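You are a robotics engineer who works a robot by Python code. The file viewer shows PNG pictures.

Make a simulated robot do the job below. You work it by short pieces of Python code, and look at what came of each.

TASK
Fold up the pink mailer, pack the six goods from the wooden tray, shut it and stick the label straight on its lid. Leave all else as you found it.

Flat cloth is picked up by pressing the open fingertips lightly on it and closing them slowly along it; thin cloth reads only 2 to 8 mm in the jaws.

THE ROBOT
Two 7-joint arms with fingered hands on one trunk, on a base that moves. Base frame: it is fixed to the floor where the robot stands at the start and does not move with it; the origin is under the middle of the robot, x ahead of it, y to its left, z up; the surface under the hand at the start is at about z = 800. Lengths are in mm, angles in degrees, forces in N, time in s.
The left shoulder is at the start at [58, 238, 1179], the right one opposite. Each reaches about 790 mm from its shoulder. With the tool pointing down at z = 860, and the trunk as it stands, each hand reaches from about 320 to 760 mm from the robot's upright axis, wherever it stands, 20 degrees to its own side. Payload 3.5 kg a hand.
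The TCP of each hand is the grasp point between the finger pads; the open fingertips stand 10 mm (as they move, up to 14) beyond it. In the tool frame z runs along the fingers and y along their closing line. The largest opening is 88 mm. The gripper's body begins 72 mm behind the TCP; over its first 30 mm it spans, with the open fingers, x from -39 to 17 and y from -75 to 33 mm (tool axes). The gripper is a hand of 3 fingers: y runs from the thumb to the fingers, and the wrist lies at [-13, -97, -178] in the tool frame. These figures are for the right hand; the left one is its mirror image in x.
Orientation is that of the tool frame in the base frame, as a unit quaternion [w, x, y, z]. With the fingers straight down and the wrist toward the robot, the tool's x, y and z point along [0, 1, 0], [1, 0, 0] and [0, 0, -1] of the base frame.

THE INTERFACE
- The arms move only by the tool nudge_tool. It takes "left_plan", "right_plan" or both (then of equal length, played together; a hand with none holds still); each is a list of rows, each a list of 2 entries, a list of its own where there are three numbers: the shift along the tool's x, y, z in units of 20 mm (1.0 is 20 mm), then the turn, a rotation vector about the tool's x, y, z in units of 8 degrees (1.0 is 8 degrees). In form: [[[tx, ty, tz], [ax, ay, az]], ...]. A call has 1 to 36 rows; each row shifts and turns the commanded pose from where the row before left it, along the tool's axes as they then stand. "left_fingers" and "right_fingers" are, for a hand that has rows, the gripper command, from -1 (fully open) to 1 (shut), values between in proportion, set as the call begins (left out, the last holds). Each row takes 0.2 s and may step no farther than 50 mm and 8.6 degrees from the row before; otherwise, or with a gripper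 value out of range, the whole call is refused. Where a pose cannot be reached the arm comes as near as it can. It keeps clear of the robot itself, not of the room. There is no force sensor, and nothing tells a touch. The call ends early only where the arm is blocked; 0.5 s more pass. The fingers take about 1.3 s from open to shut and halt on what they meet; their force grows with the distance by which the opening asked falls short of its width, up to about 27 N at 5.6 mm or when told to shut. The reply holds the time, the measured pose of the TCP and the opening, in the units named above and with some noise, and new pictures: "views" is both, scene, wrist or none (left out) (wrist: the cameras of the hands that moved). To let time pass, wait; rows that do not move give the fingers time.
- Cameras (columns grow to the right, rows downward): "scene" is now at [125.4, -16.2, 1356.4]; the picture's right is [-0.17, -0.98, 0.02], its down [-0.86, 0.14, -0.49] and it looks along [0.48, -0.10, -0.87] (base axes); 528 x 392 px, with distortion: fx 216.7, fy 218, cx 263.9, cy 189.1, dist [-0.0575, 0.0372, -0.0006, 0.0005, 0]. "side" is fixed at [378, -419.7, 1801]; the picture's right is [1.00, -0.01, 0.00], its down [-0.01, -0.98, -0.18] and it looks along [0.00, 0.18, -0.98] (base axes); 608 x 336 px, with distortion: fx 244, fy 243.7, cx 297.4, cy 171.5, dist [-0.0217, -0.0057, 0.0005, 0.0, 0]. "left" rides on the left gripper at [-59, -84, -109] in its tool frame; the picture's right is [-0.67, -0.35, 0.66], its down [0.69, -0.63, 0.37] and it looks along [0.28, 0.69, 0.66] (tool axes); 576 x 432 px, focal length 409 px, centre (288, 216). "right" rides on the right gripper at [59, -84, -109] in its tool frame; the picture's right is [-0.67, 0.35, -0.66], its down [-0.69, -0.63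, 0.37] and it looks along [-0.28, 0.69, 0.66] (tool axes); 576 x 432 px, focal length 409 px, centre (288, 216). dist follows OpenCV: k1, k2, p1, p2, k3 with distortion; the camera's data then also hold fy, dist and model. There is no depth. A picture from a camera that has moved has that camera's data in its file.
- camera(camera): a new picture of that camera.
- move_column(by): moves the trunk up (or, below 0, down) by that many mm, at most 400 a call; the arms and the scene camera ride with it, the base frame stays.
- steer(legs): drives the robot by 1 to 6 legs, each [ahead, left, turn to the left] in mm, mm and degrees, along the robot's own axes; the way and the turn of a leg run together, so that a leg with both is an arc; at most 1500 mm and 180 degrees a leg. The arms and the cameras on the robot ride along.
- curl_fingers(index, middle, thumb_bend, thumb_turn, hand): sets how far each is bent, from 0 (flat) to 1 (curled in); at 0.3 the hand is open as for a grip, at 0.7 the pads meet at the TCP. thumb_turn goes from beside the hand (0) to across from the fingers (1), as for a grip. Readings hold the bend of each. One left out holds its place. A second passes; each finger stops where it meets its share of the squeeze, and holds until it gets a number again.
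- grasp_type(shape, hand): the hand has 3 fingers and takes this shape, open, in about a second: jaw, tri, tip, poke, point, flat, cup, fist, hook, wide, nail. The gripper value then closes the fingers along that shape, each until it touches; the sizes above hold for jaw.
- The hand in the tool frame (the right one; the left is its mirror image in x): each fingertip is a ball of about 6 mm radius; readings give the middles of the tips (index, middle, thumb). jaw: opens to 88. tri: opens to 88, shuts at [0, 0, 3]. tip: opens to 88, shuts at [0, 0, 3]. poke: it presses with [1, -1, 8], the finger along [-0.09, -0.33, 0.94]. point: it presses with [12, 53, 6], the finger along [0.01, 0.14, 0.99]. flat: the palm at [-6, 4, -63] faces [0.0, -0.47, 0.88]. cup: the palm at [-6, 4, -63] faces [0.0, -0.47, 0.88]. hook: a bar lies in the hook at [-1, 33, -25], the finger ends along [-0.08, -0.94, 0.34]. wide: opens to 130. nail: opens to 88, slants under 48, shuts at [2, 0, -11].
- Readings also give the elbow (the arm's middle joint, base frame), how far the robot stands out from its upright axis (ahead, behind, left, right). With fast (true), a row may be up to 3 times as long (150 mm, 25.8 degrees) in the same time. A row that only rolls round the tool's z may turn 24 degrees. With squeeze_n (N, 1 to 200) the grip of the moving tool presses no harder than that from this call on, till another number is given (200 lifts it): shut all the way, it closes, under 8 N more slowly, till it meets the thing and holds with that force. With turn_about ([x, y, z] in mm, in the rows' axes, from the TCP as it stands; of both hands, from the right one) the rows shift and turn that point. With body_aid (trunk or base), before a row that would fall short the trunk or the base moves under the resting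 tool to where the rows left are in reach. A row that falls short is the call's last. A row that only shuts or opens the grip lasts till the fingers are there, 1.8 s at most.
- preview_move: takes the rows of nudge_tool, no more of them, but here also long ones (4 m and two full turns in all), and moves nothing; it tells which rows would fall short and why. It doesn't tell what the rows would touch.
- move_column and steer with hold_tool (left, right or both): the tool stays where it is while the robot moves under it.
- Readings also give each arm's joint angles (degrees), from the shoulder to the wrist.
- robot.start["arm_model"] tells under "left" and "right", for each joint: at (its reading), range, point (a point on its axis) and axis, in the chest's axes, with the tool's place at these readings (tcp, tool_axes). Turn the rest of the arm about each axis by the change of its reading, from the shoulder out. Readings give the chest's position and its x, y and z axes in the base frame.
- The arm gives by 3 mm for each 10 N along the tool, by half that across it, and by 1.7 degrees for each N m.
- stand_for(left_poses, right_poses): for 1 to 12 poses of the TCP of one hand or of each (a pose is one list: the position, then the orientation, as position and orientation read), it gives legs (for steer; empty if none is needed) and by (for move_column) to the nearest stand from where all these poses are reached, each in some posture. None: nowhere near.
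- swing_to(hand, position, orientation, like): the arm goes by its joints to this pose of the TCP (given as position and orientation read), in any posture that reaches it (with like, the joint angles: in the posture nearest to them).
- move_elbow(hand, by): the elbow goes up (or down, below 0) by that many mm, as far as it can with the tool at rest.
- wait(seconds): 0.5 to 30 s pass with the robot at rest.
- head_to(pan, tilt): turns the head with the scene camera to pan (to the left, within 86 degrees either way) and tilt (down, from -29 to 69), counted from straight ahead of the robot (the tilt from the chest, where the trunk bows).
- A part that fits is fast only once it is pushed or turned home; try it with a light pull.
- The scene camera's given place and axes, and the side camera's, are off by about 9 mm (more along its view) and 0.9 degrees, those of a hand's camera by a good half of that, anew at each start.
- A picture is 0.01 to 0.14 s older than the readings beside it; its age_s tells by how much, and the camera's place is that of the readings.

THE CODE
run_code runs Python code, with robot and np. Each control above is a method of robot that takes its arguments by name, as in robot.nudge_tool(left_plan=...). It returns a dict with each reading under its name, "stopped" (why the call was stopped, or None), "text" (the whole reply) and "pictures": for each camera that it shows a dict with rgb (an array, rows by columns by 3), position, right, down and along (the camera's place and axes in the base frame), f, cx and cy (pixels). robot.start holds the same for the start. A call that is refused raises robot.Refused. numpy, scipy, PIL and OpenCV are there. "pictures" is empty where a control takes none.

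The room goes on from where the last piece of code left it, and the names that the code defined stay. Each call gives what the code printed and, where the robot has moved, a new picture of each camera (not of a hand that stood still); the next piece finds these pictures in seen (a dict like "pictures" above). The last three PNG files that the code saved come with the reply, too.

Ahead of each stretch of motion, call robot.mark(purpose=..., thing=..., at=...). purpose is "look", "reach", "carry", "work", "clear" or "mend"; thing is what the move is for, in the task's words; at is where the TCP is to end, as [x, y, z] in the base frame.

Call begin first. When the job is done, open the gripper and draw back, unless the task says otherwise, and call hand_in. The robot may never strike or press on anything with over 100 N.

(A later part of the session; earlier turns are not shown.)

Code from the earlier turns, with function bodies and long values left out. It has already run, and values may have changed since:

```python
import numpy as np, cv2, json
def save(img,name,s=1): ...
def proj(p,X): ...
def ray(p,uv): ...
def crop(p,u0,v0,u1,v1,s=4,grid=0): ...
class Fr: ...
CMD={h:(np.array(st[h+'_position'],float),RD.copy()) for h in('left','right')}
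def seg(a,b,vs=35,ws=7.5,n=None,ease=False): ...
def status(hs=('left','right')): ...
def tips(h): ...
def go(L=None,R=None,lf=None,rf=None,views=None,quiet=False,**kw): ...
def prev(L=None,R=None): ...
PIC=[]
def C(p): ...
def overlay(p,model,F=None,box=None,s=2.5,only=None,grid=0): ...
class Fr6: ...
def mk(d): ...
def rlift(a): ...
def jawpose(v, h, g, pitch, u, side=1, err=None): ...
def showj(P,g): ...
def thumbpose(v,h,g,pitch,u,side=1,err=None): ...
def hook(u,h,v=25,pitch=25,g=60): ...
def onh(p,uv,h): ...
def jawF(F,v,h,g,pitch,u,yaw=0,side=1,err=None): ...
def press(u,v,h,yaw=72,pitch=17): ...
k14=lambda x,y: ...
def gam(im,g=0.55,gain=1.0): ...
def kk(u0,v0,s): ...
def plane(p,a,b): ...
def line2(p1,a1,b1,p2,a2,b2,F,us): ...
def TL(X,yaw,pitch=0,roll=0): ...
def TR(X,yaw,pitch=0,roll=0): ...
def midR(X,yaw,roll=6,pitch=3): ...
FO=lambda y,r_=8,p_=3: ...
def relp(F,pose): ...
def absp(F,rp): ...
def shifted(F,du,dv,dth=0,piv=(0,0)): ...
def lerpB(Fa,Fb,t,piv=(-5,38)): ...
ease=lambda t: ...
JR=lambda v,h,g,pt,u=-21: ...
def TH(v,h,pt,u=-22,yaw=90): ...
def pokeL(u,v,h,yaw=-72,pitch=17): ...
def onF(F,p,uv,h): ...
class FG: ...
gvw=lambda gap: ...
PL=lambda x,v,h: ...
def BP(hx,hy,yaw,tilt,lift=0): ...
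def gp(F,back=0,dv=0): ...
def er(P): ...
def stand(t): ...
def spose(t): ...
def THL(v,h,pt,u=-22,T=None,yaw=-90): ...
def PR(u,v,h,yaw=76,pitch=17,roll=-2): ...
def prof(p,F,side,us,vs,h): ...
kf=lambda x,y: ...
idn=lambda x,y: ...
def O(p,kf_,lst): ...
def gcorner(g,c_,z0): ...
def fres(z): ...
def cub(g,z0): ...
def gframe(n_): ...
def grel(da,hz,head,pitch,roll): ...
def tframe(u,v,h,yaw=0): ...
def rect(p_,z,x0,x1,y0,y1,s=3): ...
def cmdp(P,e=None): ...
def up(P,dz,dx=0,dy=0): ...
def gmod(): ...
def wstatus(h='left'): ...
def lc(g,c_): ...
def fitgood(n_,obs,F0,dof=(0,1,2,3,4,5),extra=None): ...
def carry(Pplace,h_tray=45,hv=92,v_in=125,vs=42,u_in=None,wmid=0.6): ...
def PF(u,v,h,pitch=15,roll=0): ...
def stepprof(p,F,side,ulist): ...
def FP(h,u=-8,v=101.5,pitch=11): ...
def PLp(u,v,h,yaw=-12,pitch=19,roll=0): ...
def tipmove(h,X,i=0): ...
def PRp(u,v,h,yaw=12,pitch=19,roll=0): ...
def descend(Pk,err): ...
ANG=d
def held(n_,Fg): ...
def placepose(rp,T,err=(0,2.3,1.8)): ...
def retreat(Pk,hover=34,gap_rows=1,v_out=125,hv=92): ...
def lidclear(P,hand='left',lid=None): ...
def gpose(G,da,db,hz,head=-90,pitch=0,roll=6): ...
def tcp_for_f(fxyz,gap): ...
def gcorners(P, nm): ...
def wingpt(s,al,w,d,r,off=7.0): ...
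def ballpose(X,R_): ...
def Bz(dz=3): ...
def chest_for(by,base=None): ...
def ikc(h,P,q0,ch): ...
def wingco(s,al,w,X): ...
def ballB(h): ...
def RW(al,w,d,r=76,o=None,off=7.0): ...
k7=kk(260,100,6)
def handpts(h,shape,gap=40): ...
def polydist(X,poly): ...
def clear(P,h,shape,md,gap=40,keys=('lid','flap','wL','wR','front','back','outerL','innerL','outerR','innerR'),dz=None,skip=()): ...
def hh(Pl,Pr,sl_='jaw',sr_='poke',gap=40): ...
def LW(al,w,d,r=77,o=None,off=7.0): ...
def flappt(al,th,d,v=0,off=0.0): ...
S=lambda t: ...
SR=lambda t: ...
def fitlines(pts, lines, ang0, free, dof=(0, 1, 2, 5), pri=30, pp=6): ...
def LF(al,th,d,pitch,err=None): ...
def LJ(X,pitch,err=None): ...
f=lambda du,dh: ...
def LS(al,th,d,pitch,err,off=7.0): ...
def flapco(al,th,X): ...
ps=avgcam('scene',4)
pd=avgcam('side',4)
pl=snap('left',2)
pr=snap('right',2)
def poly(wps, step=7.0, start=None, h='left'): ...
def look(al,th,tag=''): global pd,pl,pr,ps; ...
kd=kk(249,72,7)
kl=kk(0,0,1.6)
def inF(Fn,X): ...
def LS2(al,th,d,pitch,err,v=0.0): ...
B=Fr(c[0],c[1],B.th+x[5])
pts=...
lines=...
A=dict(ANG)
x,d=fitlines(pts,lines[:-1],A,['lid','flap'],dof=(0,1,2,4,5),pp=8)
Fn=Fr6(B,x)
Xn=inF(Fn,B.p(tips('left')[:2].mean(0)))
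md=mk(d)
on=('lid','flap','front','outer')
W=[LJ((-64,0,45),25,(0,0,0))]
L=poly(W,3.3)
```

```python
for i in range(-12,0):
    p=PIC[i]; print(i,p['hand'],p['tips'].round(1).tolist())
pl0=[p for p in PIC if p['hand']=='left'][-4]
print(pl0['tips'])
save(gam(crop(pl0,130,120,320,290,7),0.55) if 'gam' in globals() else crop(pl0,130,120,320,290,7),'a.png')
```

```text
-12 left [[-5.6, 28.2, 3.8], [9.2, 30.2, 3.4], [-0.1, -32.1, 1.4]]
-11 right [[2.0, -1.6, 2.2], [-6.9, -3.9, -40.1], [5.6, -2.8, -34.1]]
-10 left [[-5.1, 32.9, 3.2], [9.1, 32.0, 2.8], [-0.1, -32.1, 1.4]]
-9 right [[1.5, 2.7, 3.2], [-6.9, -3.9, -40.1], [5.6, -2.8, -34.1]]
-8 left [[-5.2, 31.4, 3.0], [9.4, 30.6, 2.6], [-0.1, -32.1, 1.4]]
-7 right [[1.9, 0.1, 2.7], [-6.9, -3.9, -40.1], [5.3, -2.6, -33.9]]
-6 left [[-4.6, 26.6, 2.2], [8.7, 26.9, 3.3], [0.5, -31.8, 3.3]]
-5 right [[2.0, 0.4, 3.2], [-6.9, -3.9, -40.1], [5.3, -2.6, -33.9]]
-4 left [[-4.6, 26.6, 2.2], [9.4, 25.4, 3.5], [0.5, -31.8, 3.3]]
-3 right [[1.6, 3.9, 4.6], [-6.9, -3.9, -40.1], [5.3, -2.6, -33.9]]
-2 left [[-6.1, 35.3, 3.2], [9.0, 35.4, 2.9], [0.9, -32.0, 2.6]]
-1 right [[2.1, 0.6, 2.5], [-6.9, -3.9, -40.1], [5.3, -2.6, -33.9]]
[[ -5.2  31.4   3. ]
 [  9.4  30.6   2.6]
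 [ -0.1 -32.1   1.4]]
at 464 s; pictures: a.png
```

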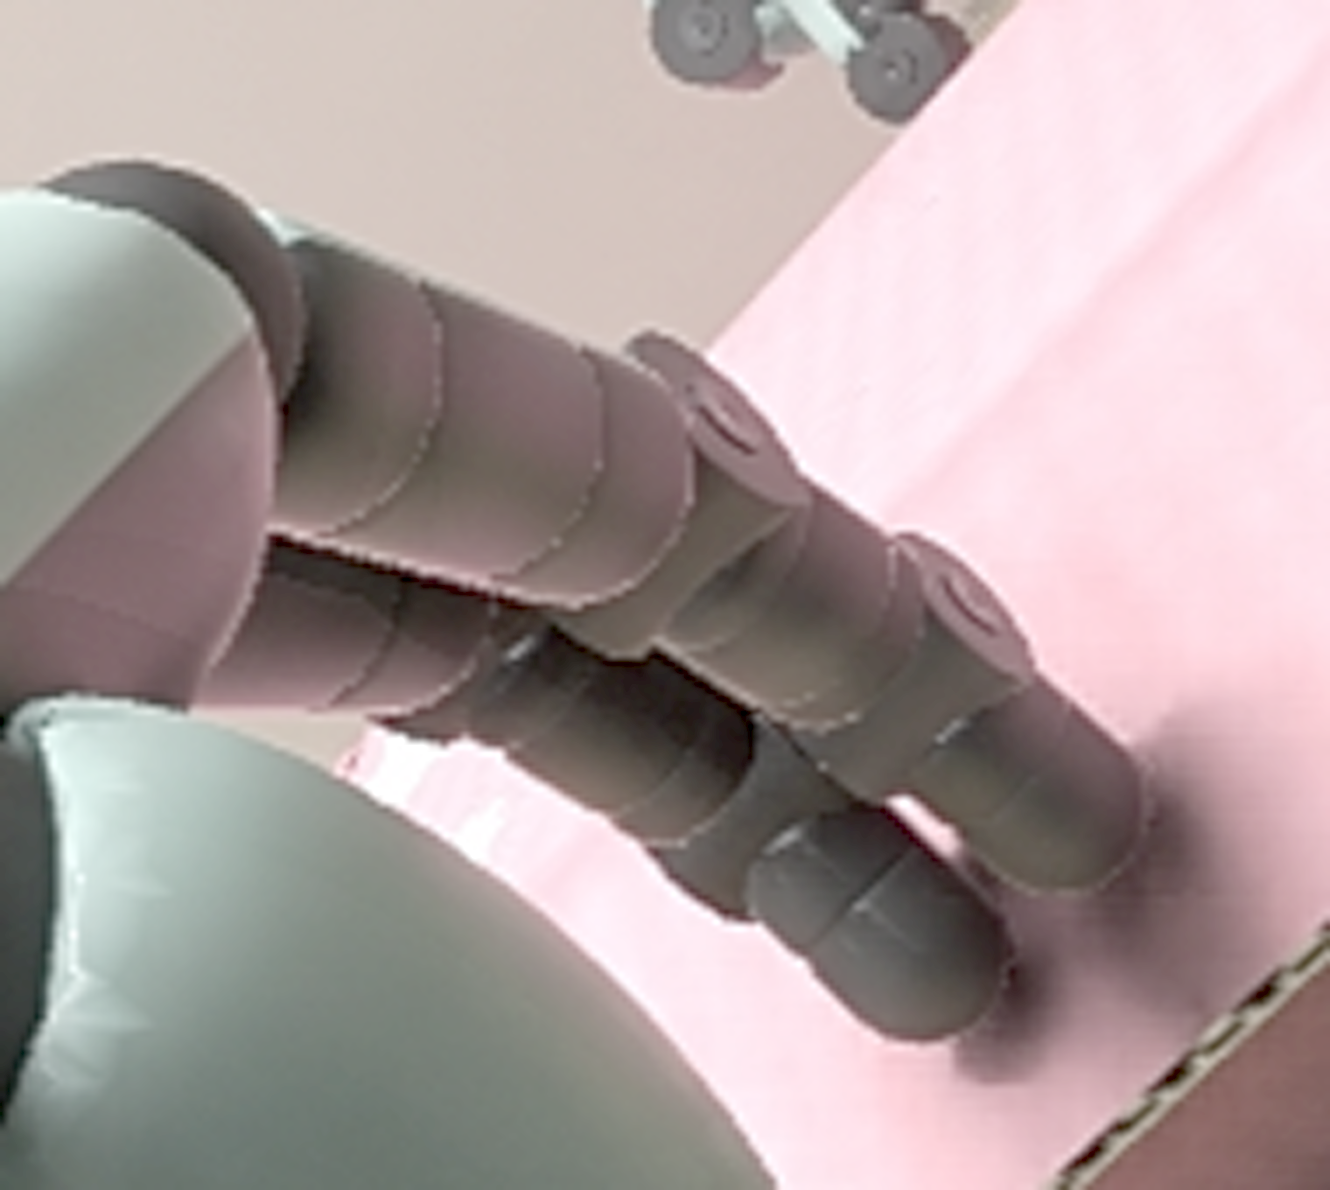

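```python
kf=kk(130,120,7); q=C(pl0); p,Rm=pl0['tool']; o=(q['position']-p)@Rm; print(o.round(1))
def onx(uv,xx):
    v=ray(q,uv)[0]@Rm; return o+v*(xx-o[0])/v[0]
uvb=proj(q,p+Rm@pl0['tips'][0])[0]; print('ball px',((uvb-[130,120]+.5)*7).round(), ((proj(q,p+Rm@pl0['tips'][1])[0]-[130,120]+.5)*7).round())
for n,px,xs in [('ball',(1066,808),(-5.2,)),('DIP near',(972,597),(-11,-12,-13)),('PIP near',(728,413),(-11.5,-12.5,-13.5)),('DIP far',(822,728),(1,2)),('PIP far',(575,590),(1.5,2.5)),('MCP',(170,290),(-5,-6))]:
    print(n,[onx(kf(*px),xx).round(1).tolist() for xx in xs])
save(gam(crop(pl0,190,0,320,150,8),0.6),'a.png')
print(np.linalg.norm(q['position']-B.p((64,0,53))))
```

```text
[ -64.3  -90.5 -116.3]
ball px [1038.  785.] [887. 945.]
ball [[-5.2, 30.2, 5.1]]
DIP near [[-11.0, 39.2, -4.9], [-12.0, 36.7, -7.0], [-13.0, 34.3, -9.1]]
PIP near [[-11.5, 44.6, -24.0], [-12.5, 42.0, -25.7], [-13.5, 39.4, -27.5]]
DIP far [[1.0, 37.6, -7.9], [2.0, 39.5, -6.2]]
PIP far [[1.5, 40.6, -26.4], [2.5, 42.6, -25.1]]
MCP [[-5.0, 37.8, -58.6], [-6.0, 35.6, -59.5]]
328.3210089555668
at 464 s; pictures: a.png
```

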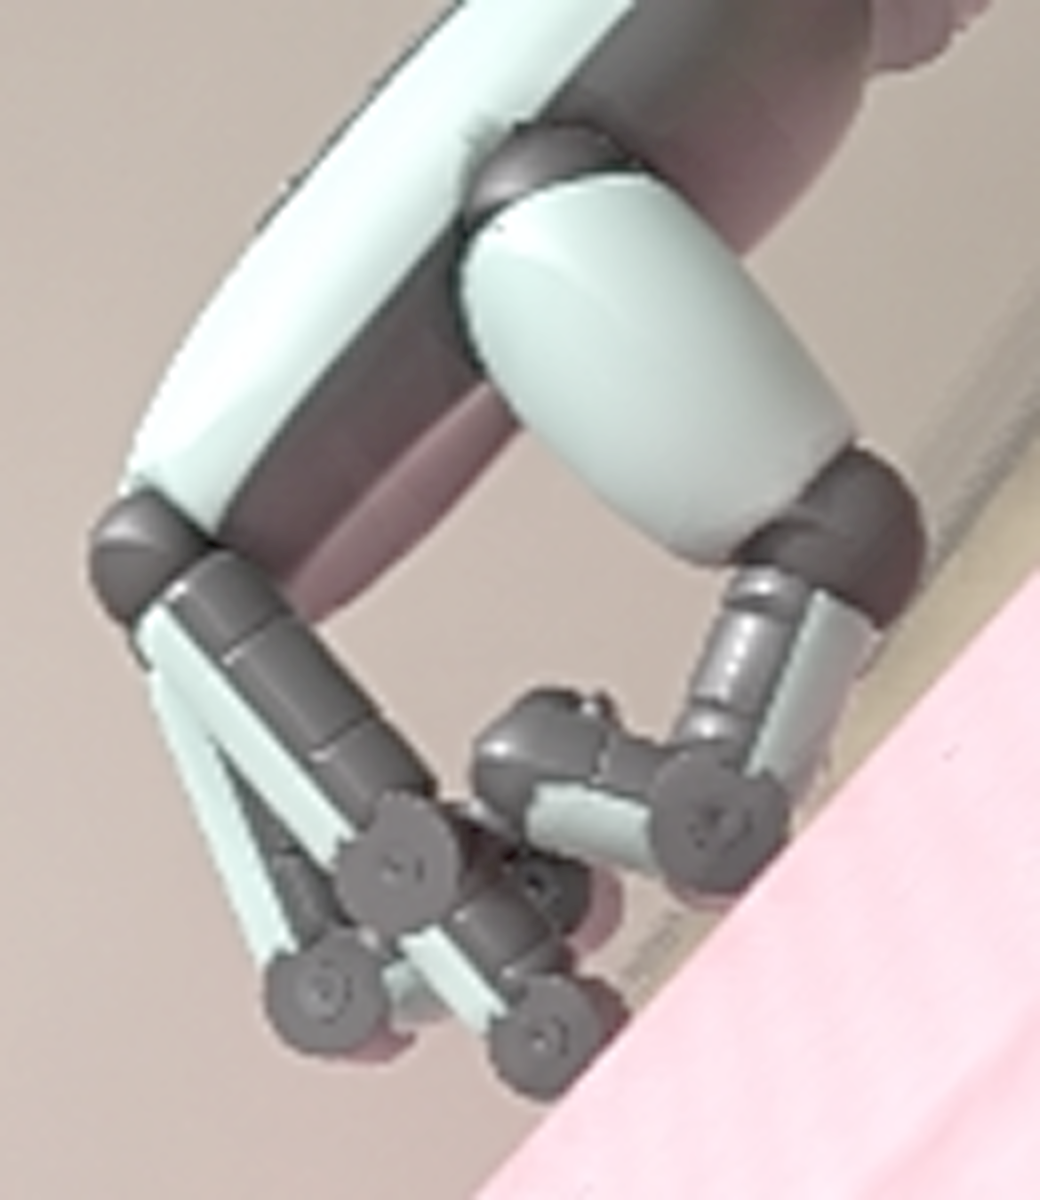

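```python
e=(-1,0,1.5)
W1=[LJ((-78,0,55.5),24,(0,0,0)),LJ((-85,0,58.5),22,e)]; L1=poly(W1,6)
L2=poly([LJ((-98.5,0,54),13,e)],6,start=L1[-1]); L=L1+L2
r0=CMD['right']; r1=(r0[0]+np.array([0,0,5.0]),r0[1])
R=[r0]*len(L1)+seg(r0,r1,n=len(L2))
fut=poly([LJ((-112,0,45),10,e),LJ((-75,0,75),5,e),LJ((-60,0,80),-13,e),LJ((-65,0,55),-13,e)],12,start=L[-1])
print(len(L)); prev(L+fut)
robot.mark(purpose='mend',thing='mailer tuck flap',at=L[-1][0].round().tolist())
go(L,R)
look(86,35)
```

```text
8
every row is in reach
left fingertips at the last pose, as now bent (base frame): [[368.0, -20.0, 855.0], [376.0, -9.0, 854.0], [316.0, 19.0, 871.0]]
t 465.8
left B [-130.2   -3.2   49.4] err [-1.8 -1.1  1.1] aerr [0.1 0.1 0.3] gap 49.6 bend [0.48, 0.47, 0.47, 1.0] q [14.5, 39.6, -52.8, 135.4, 18.0, -84.6, 75.1] elb [151.2, 383.9, 954.4]
   tips(B) [[-100.0, -7.7, 52.9], [-99.4, 6.8, 52.6], [-160.8, -2.5, 39.7]] tool [[-4.6, 30.2, 3.3], [9.8, 30.8, 3.8], [0.9, -32.0, 2.6]]
right B [63.8 -1.8 58.7] err [ 0.6  3.3 -1.7] aerr [-0.3 -0.1  0.3] gap 0.1 bend [0.72, 0.93, 1.0, 1.0] q [52.7, 20.1, -42.5, 51.5, 134.5, -68.0, -38.1] elb [188.8, -332.7, 1022.9]
   tips(B) [[61.8, -3.9, 58.5], [88.6, -20.5, 85.3], [75.0, -18.6, 86.2]] tool [[1.9, -2.1, 0.3], [-6.9, -3.9, -40.1], [5.2, -3.0, -33.6]]
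ball [-99.7  -0.4  52.7] flapco (49.6, 9.6)
at 466 s; pictures: scene, right, left, side, a.png, b.png, c.png
```

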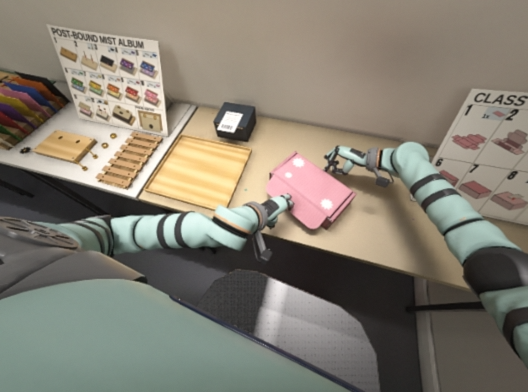

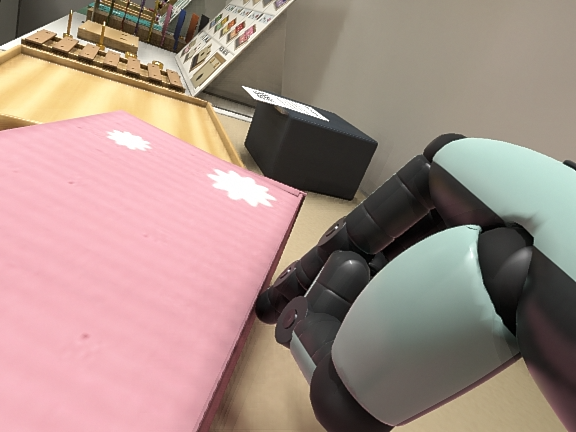

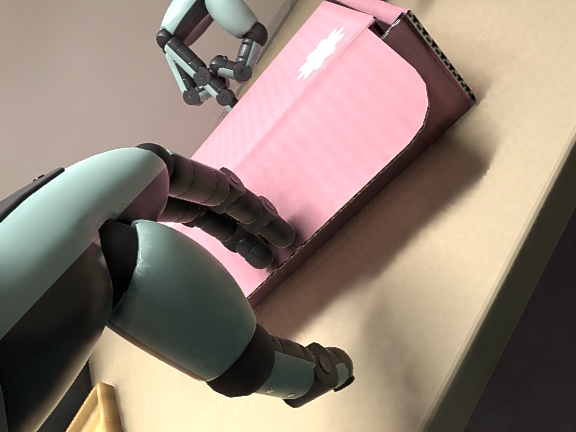

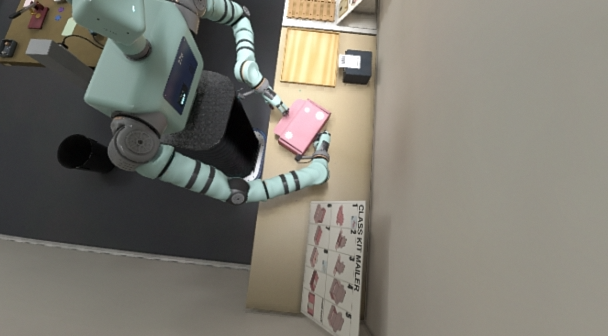

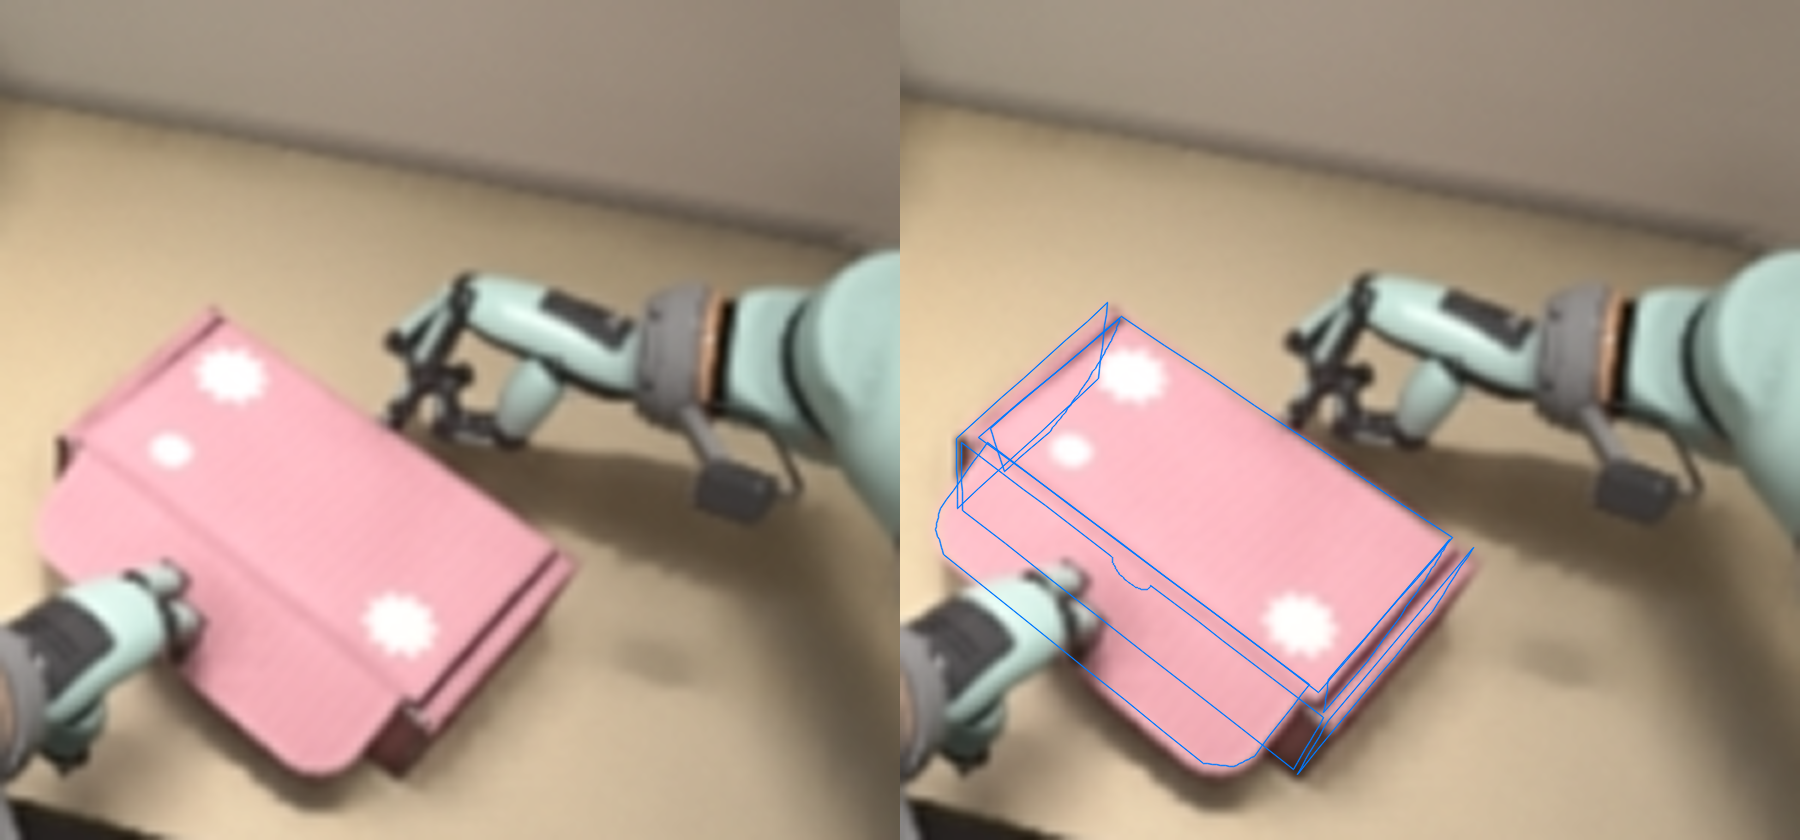

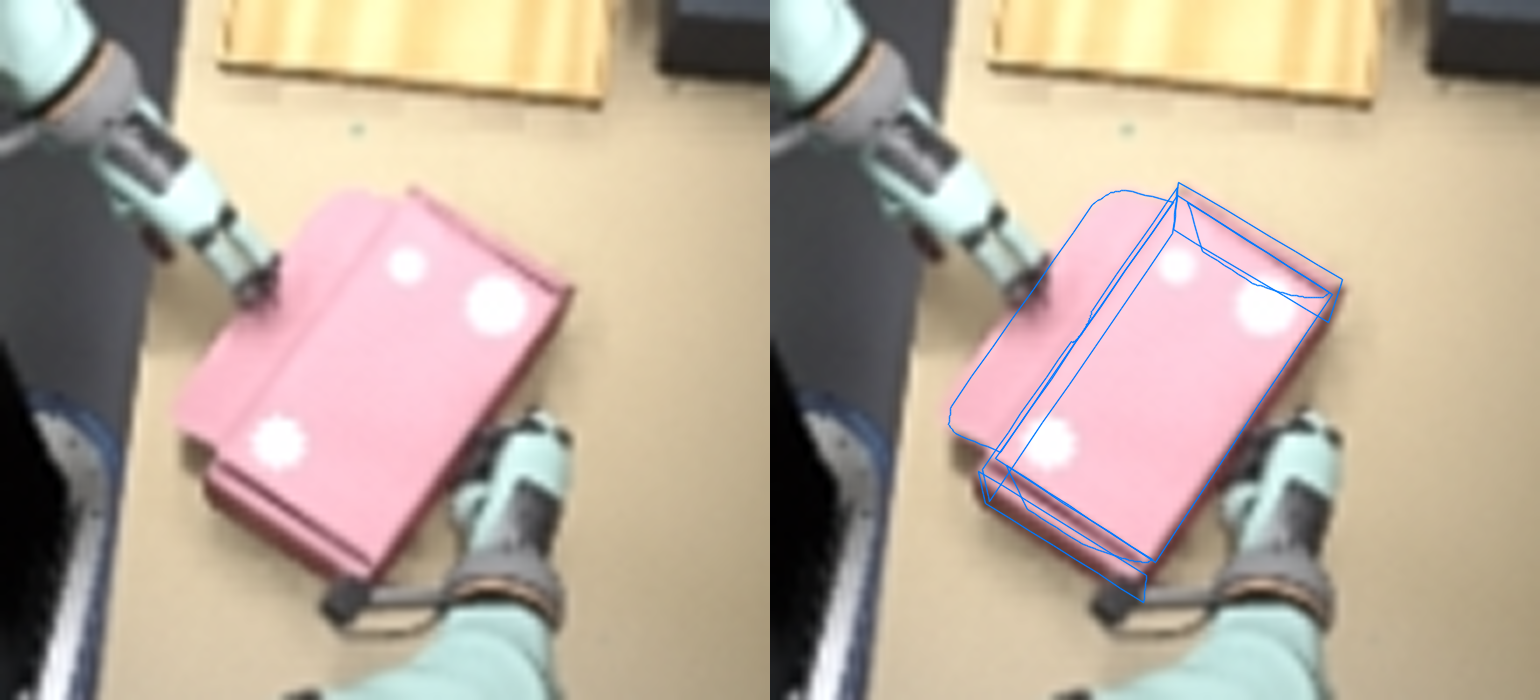

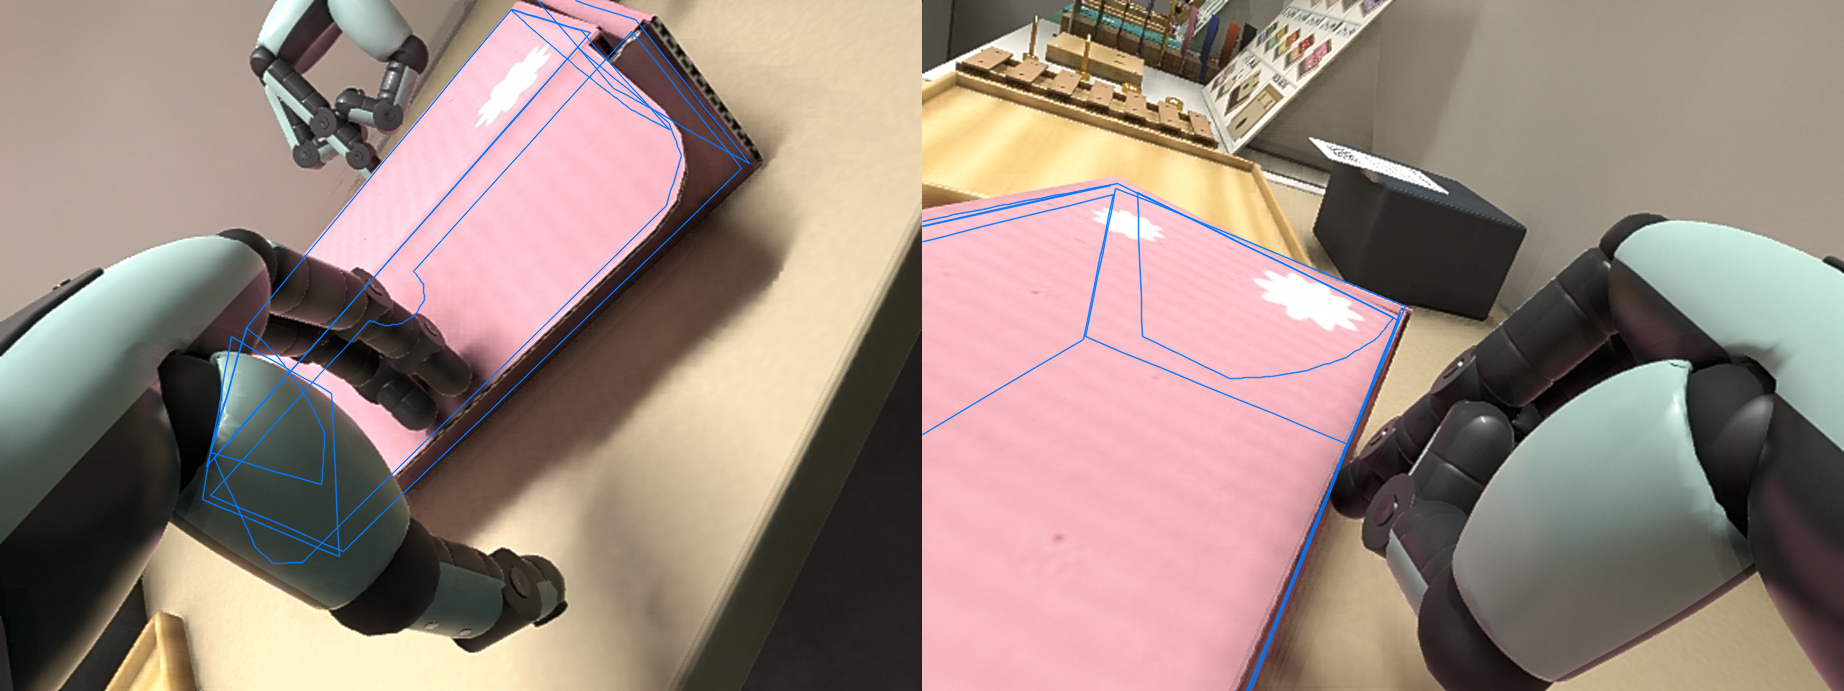

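```python
pts=[(pl,kl(647,24),'outerR',2),(pl,kl(757,161),'outerR',3),(pl,kl(599,32),'lid',2),(pr,kl(1409-922,312),'outerL',1),
     (ps,k7(400,778),'outerR',3),(ps,k7(579,566),'outerR',1),(ps,k7(214,305),'outerL',1),(ps,k7(60,437),'outerL',2),(ps,k7(413,702),'lid',2),(pd,kd(574,289),'outerL',1),(pd,kd(411,187),'outerL',2)]
lines=[(pl,kl(630,252),'flap',3,4),(pl,kl(410,464),'flap',3,4),(ps,k7(230,722),'flap',3,4),(pd,kd(210,345),'flap',3,4),(pl,kl(420,480),'front',0,-1),(pr,kl(1238-922,685),'lid',0,3)]
A=dict(ANG); A['lid']=86; A['flap']=33
x,d=fitlines(pts,lines,A,['lid','flap'],dof=(0,1,2,5),pp=5)
Fn=Fr6(B,x); Xn=inF(Fn,B.p(tips('left')[:2].mean(0))); print(Xn.round(1),flapco(d['lid'],d['flap'],Xn), inF(Fn,B.p(ballB('right'))).round(1), 'tip',flappt(d['lid'],d['flap'],55).round(1))
md=mk(d); on=('lid','flap','front','outer')
save(np.hstack([overlay(pl,md,Fn,s=1.6,only=on),overlay(pr,md,Fn,s=1.6,only=on+('back',))]),'c.png')
save(gam(crop(pl,200,170,340,310,7),0.6),'a.png')
```

```text
pose [-0.5 -2.7 -1.3  0.   0.  -1.4] {'lid': 86.6, 'flap': 32.3} res [1.3 1.1 1.3 0.7 1.5 2.2 0.3 0.2 0.7 0.8 0.4] [-0.   0.8  1.9  1.4  0.6 -0.2]
[-99.2  -0.1  54.1] (48.2, 9.7) [62.2  0.4 59.8] tip [-100.5    0.    42.3]
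at 466 s; pictures: c.png, a.png
```

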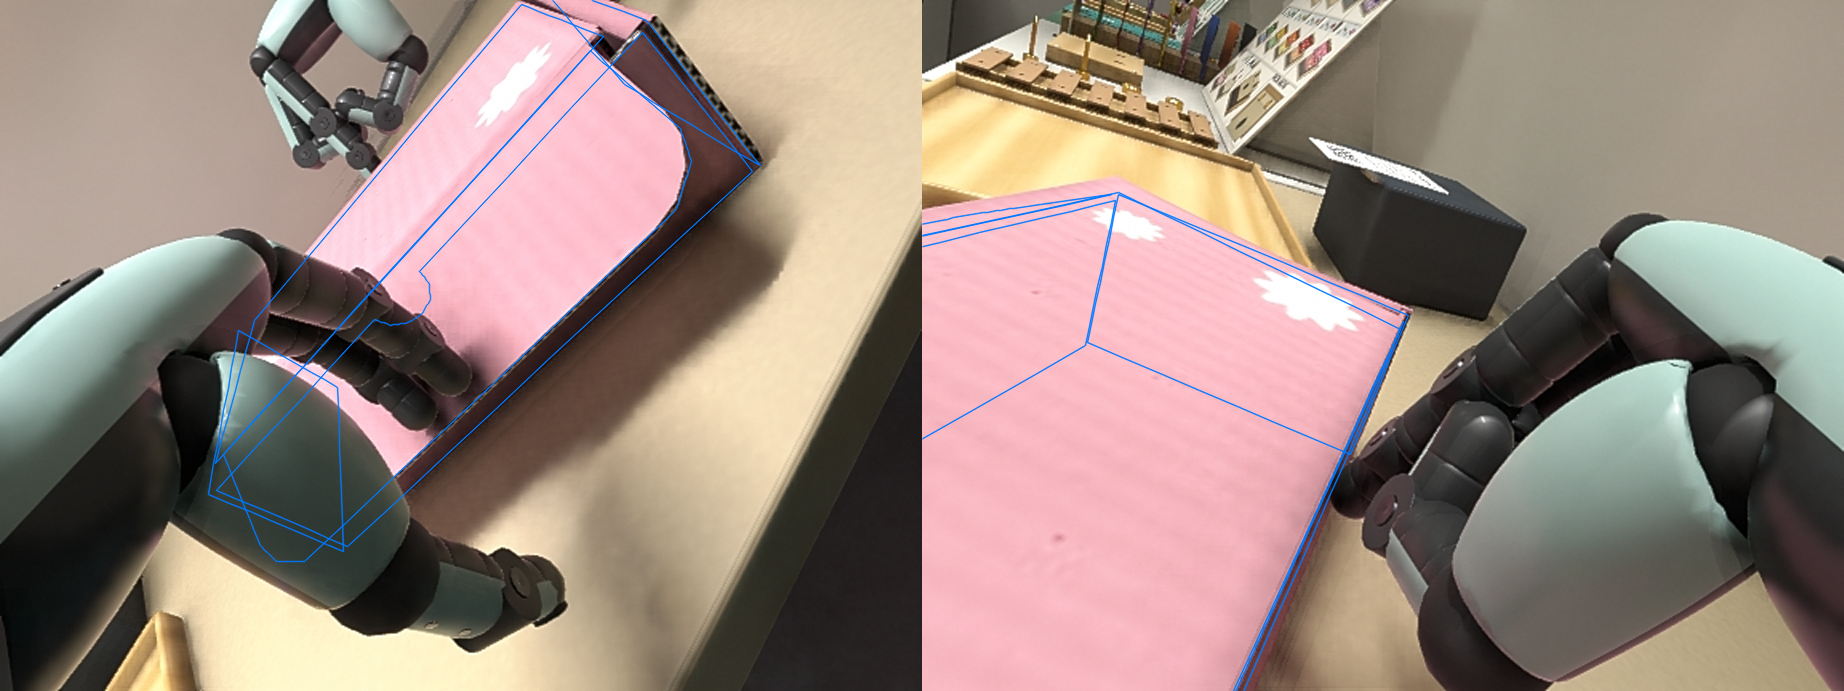

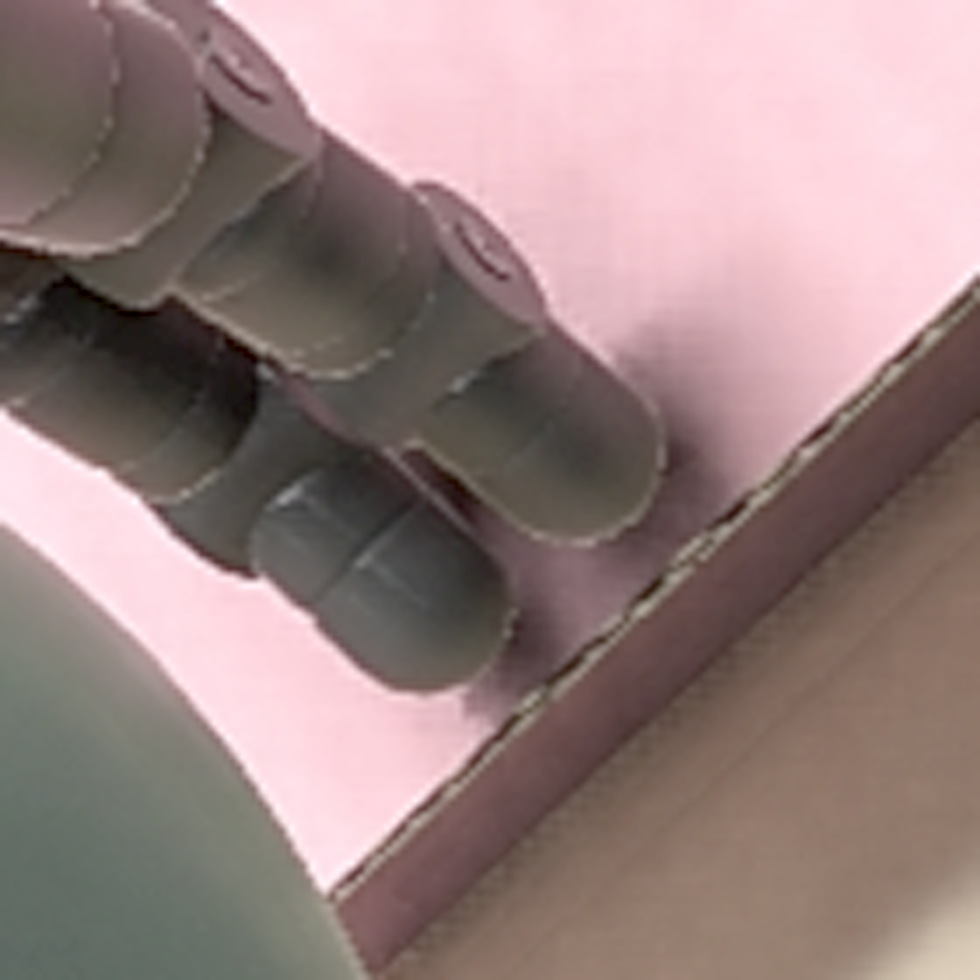

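```python
c=Fn.p((0,0,0)); B=Fr(c[0],c[1],B.th+x[5]); DZ=-1.3
PKJ=np.array([2.6,30.5,3.5])
Xc=B.inv(CMD['left'][0]+CMD['left'][1]@PKJ); Xa=tips('left')[:2].mean(0); e=Xa-Xc+[0,0,1.3]; print(Xc.round(1),Xa.round(1),e.round(1))
W=[LJ((-105,0,53),10,e),LJ((-110,0,55.5),6,e)]; L=poly(W,3.2)
r0=CMD['right']; R=seg(r0,(r0[0]+np.array([0,0,-2.0]),r0[1]),n=len(L)); print(len(L))
robot.mark(purpose='reach',thing='free edge of the tuck flap',at=L[-1][0].round().tolist())
go(L,R)
look(80,33)
save(gam(crop(pl,180,140,360,320,6),0.6),'a.png')
```

```text
[-97.4   0.9  51.7] [-99.2  -0.1  52.7] [-1.8 -1.   2.3]
5
t 467.1
left B [-140.2   -2.8   55. ] err [-1.3 -1.2  1.5] aerr [-0.1  0.2  0.3] gap 50.2 bend [0.47, 0.48, 0.47, 1.0] q [16.9, 38.8, -50.2, 136.9, 31.9, -94.1, 74.8] elb [162.8, 376.2, 955.5]
   tips(B) [[-109.5, -7.7, 55.6], [-109.9, 6.1, 55.1], [-172.0, -3.4, 49.4]] tool [[-5.0, 30.6, 2.5], [8.8, 30.2, 3.0], [-0.4, -32.2, 2.4]]
right B [63.8  2.6 57.9] err [ 0.1  3.4 -0.5] aerr [-0.3 -0.2  0.3] gap 0.1 bend [0.7, 0.93, 1.0, 1.0] q [52.6, 20.1, -42.5, 51.6, 134.5, -68.0, -38.1] elb [187.2, -330.9, 1018.9]
   tips(B) [[60.3, 4.4, 56.3], [89.1, -15.5, 84.5], [75.4, -14.0, 85.4]] tool [[2.1, 0.8, 3.7], [-6.9, -3.9, -40.1], [5.2, -3.0, -33.6]]
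ball [-109.7   -0.8   55.3] flapco (64.3, -1.0)
at 467 s; pictures: scene, left, side, b.png, c.png, a.png
```

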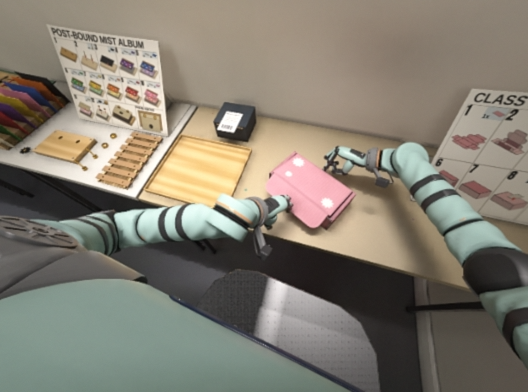

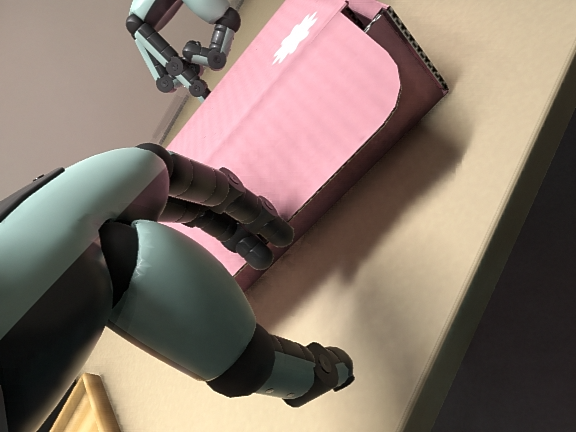

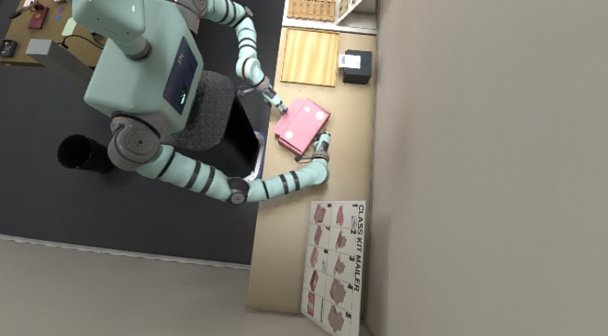

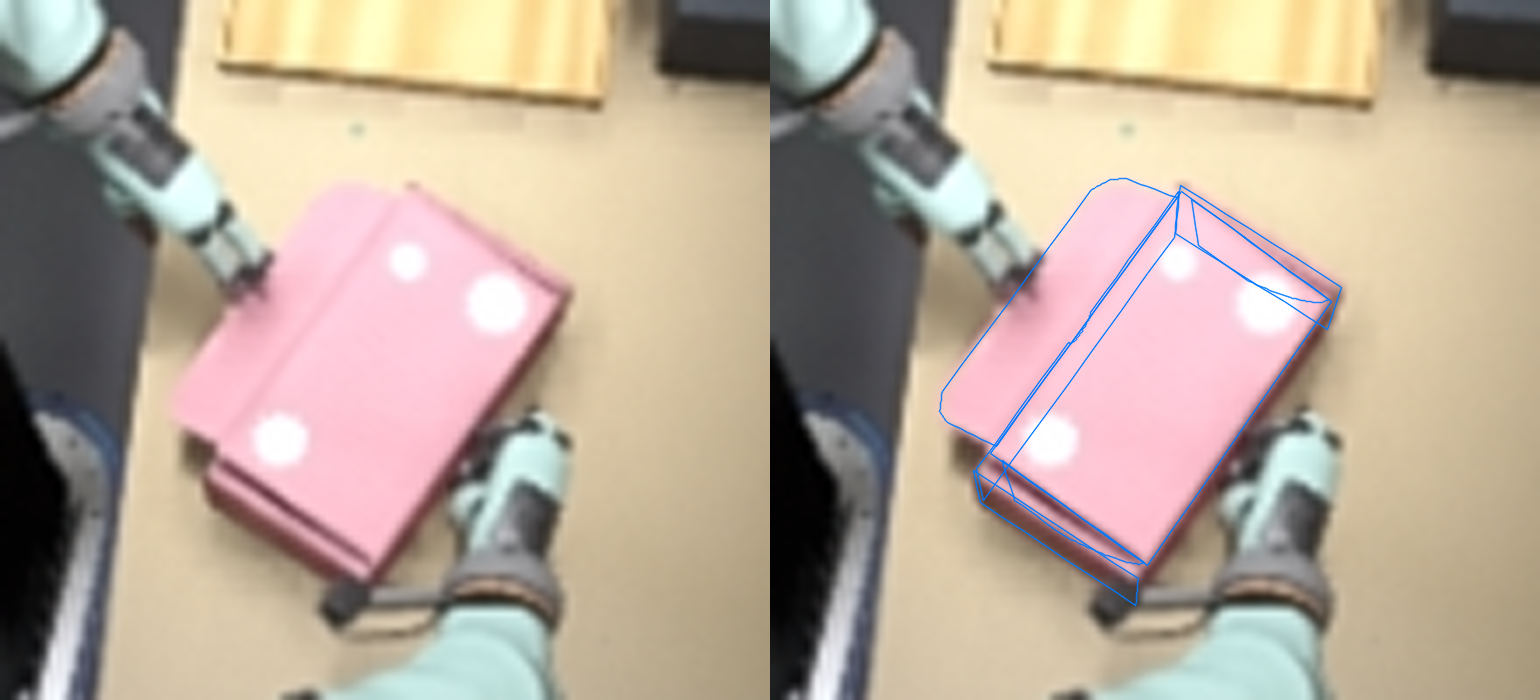

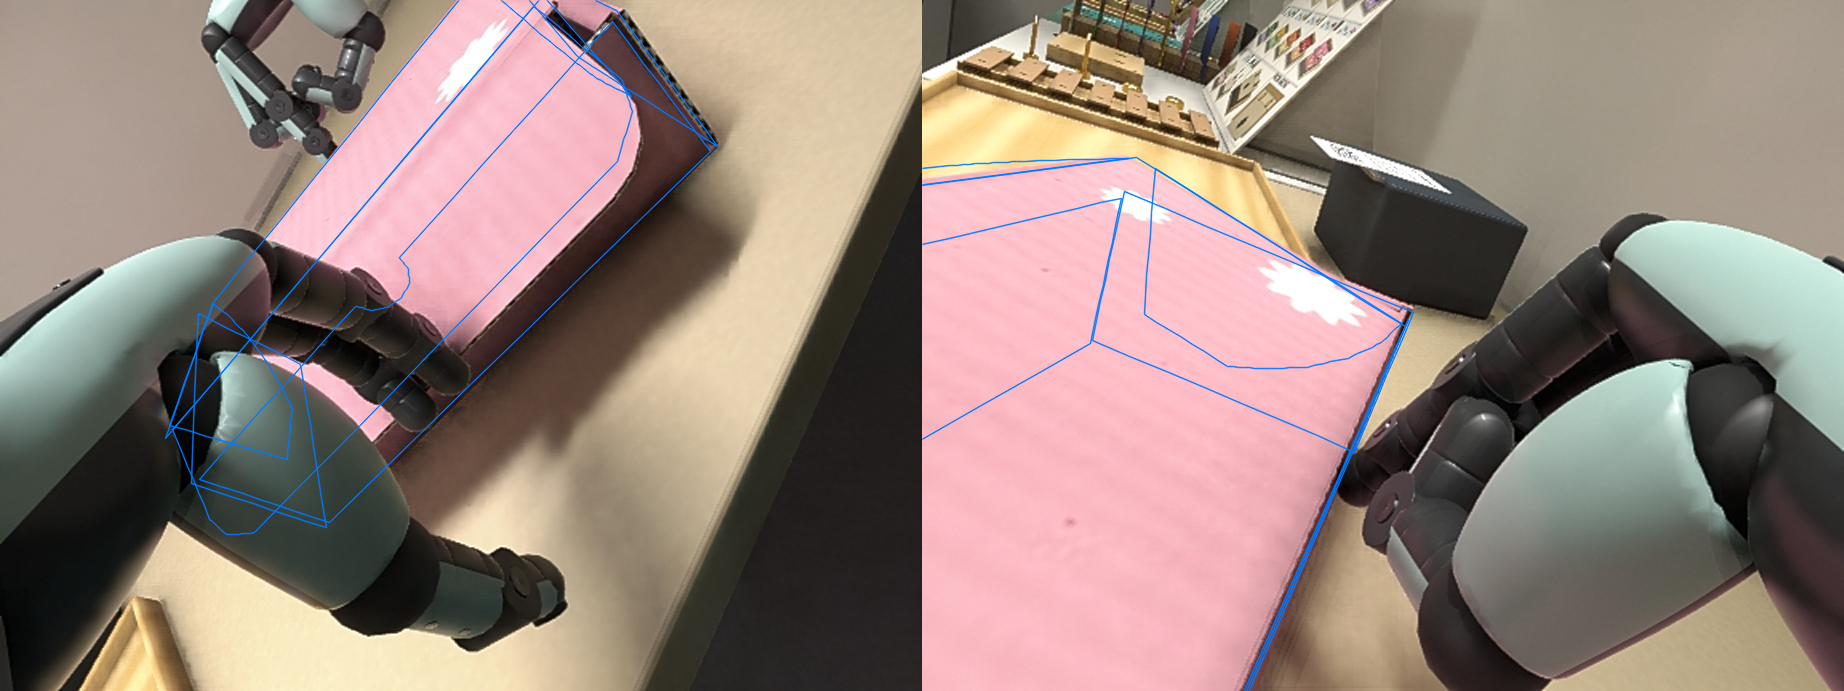

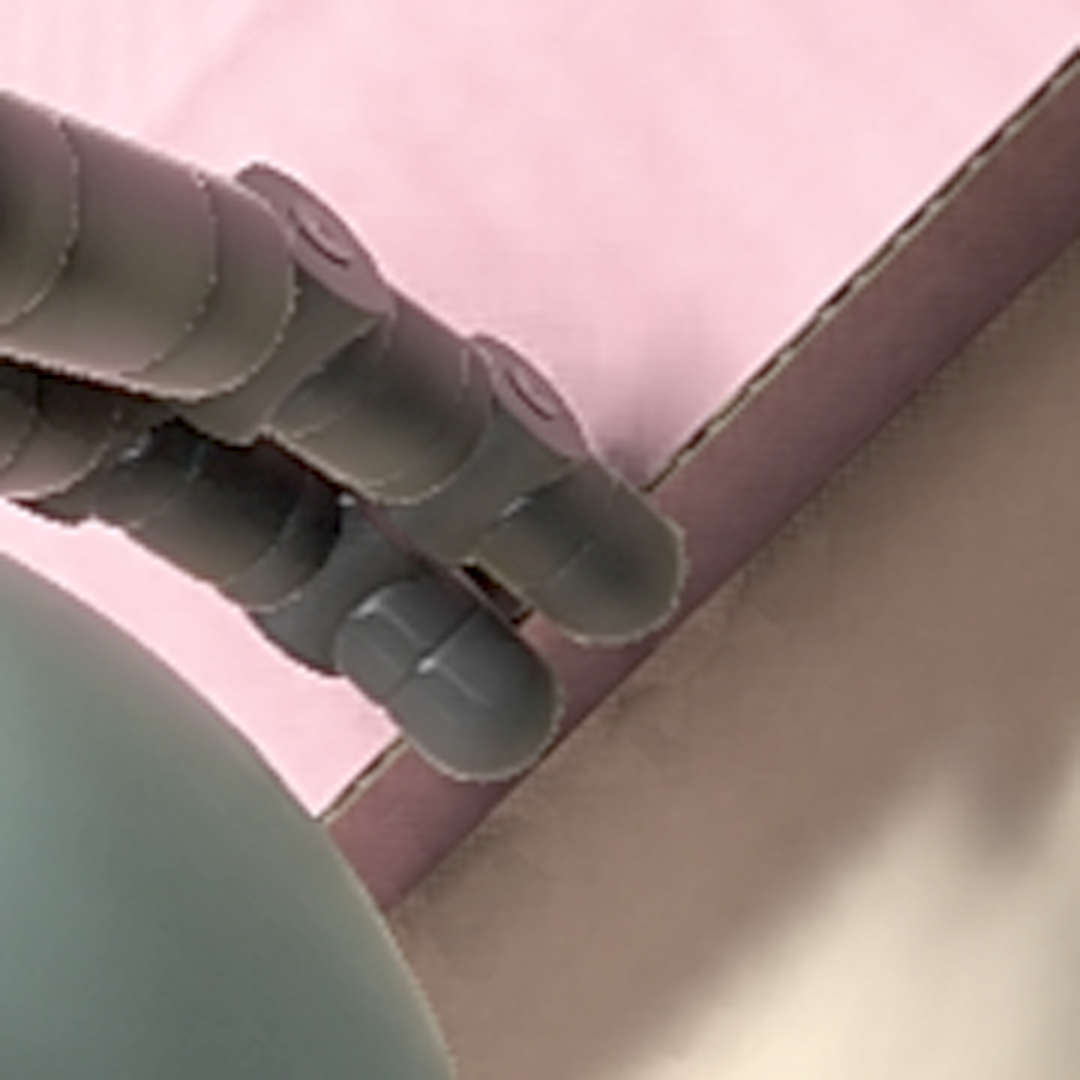

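```python
W=[LJ((-113.2,0,63),5,e)]; L=poly(W,3.0); print(len(L))
go(L)
look(76,33)
save(gam(crop(pl,180,140,360,320,6),0.6),'a.png')
# where the edge lies against the finger, from its image line
def edge_in_tool(p,uv1,uv2):
    q=C(p); P,Rm=p['tool']; o=(q['position']-P)@Rm; n=np.cross(ray(q,uv1)[0]@Rm,ray(q,uv2)[0]@Rm); n/=np.linalg.norm(n)
    return o,n
```

```text
3
t 468.1
left B [-144.    -2.4   63.2] err [-1.9 -0.8  1.7] aerr [-0.1 -0.   0.5] gap 50.5 bend [0.47, 0.47, 0.47, 1.0] q [17.1, 38.7, -49.1, 138.5, 34.7, -97.1, 75.4] elb [165.9, 377.2, 960.3]
   tips(B) [[-113.2, -7.2, 63.4], [-112.8, 8.1, 61.8], [-175.8, -3.1, 58.0]] tool [[-5.0, 30.6, 2.5], [10.3, 31.0, 4.1], [-0.4, -32.2, 2.4]]
ball [-113.     0.4   62.6] flapco (68.8, -4.0)
at 468 s; pictures: scene, left, side, b.png, c.png, a.png
```

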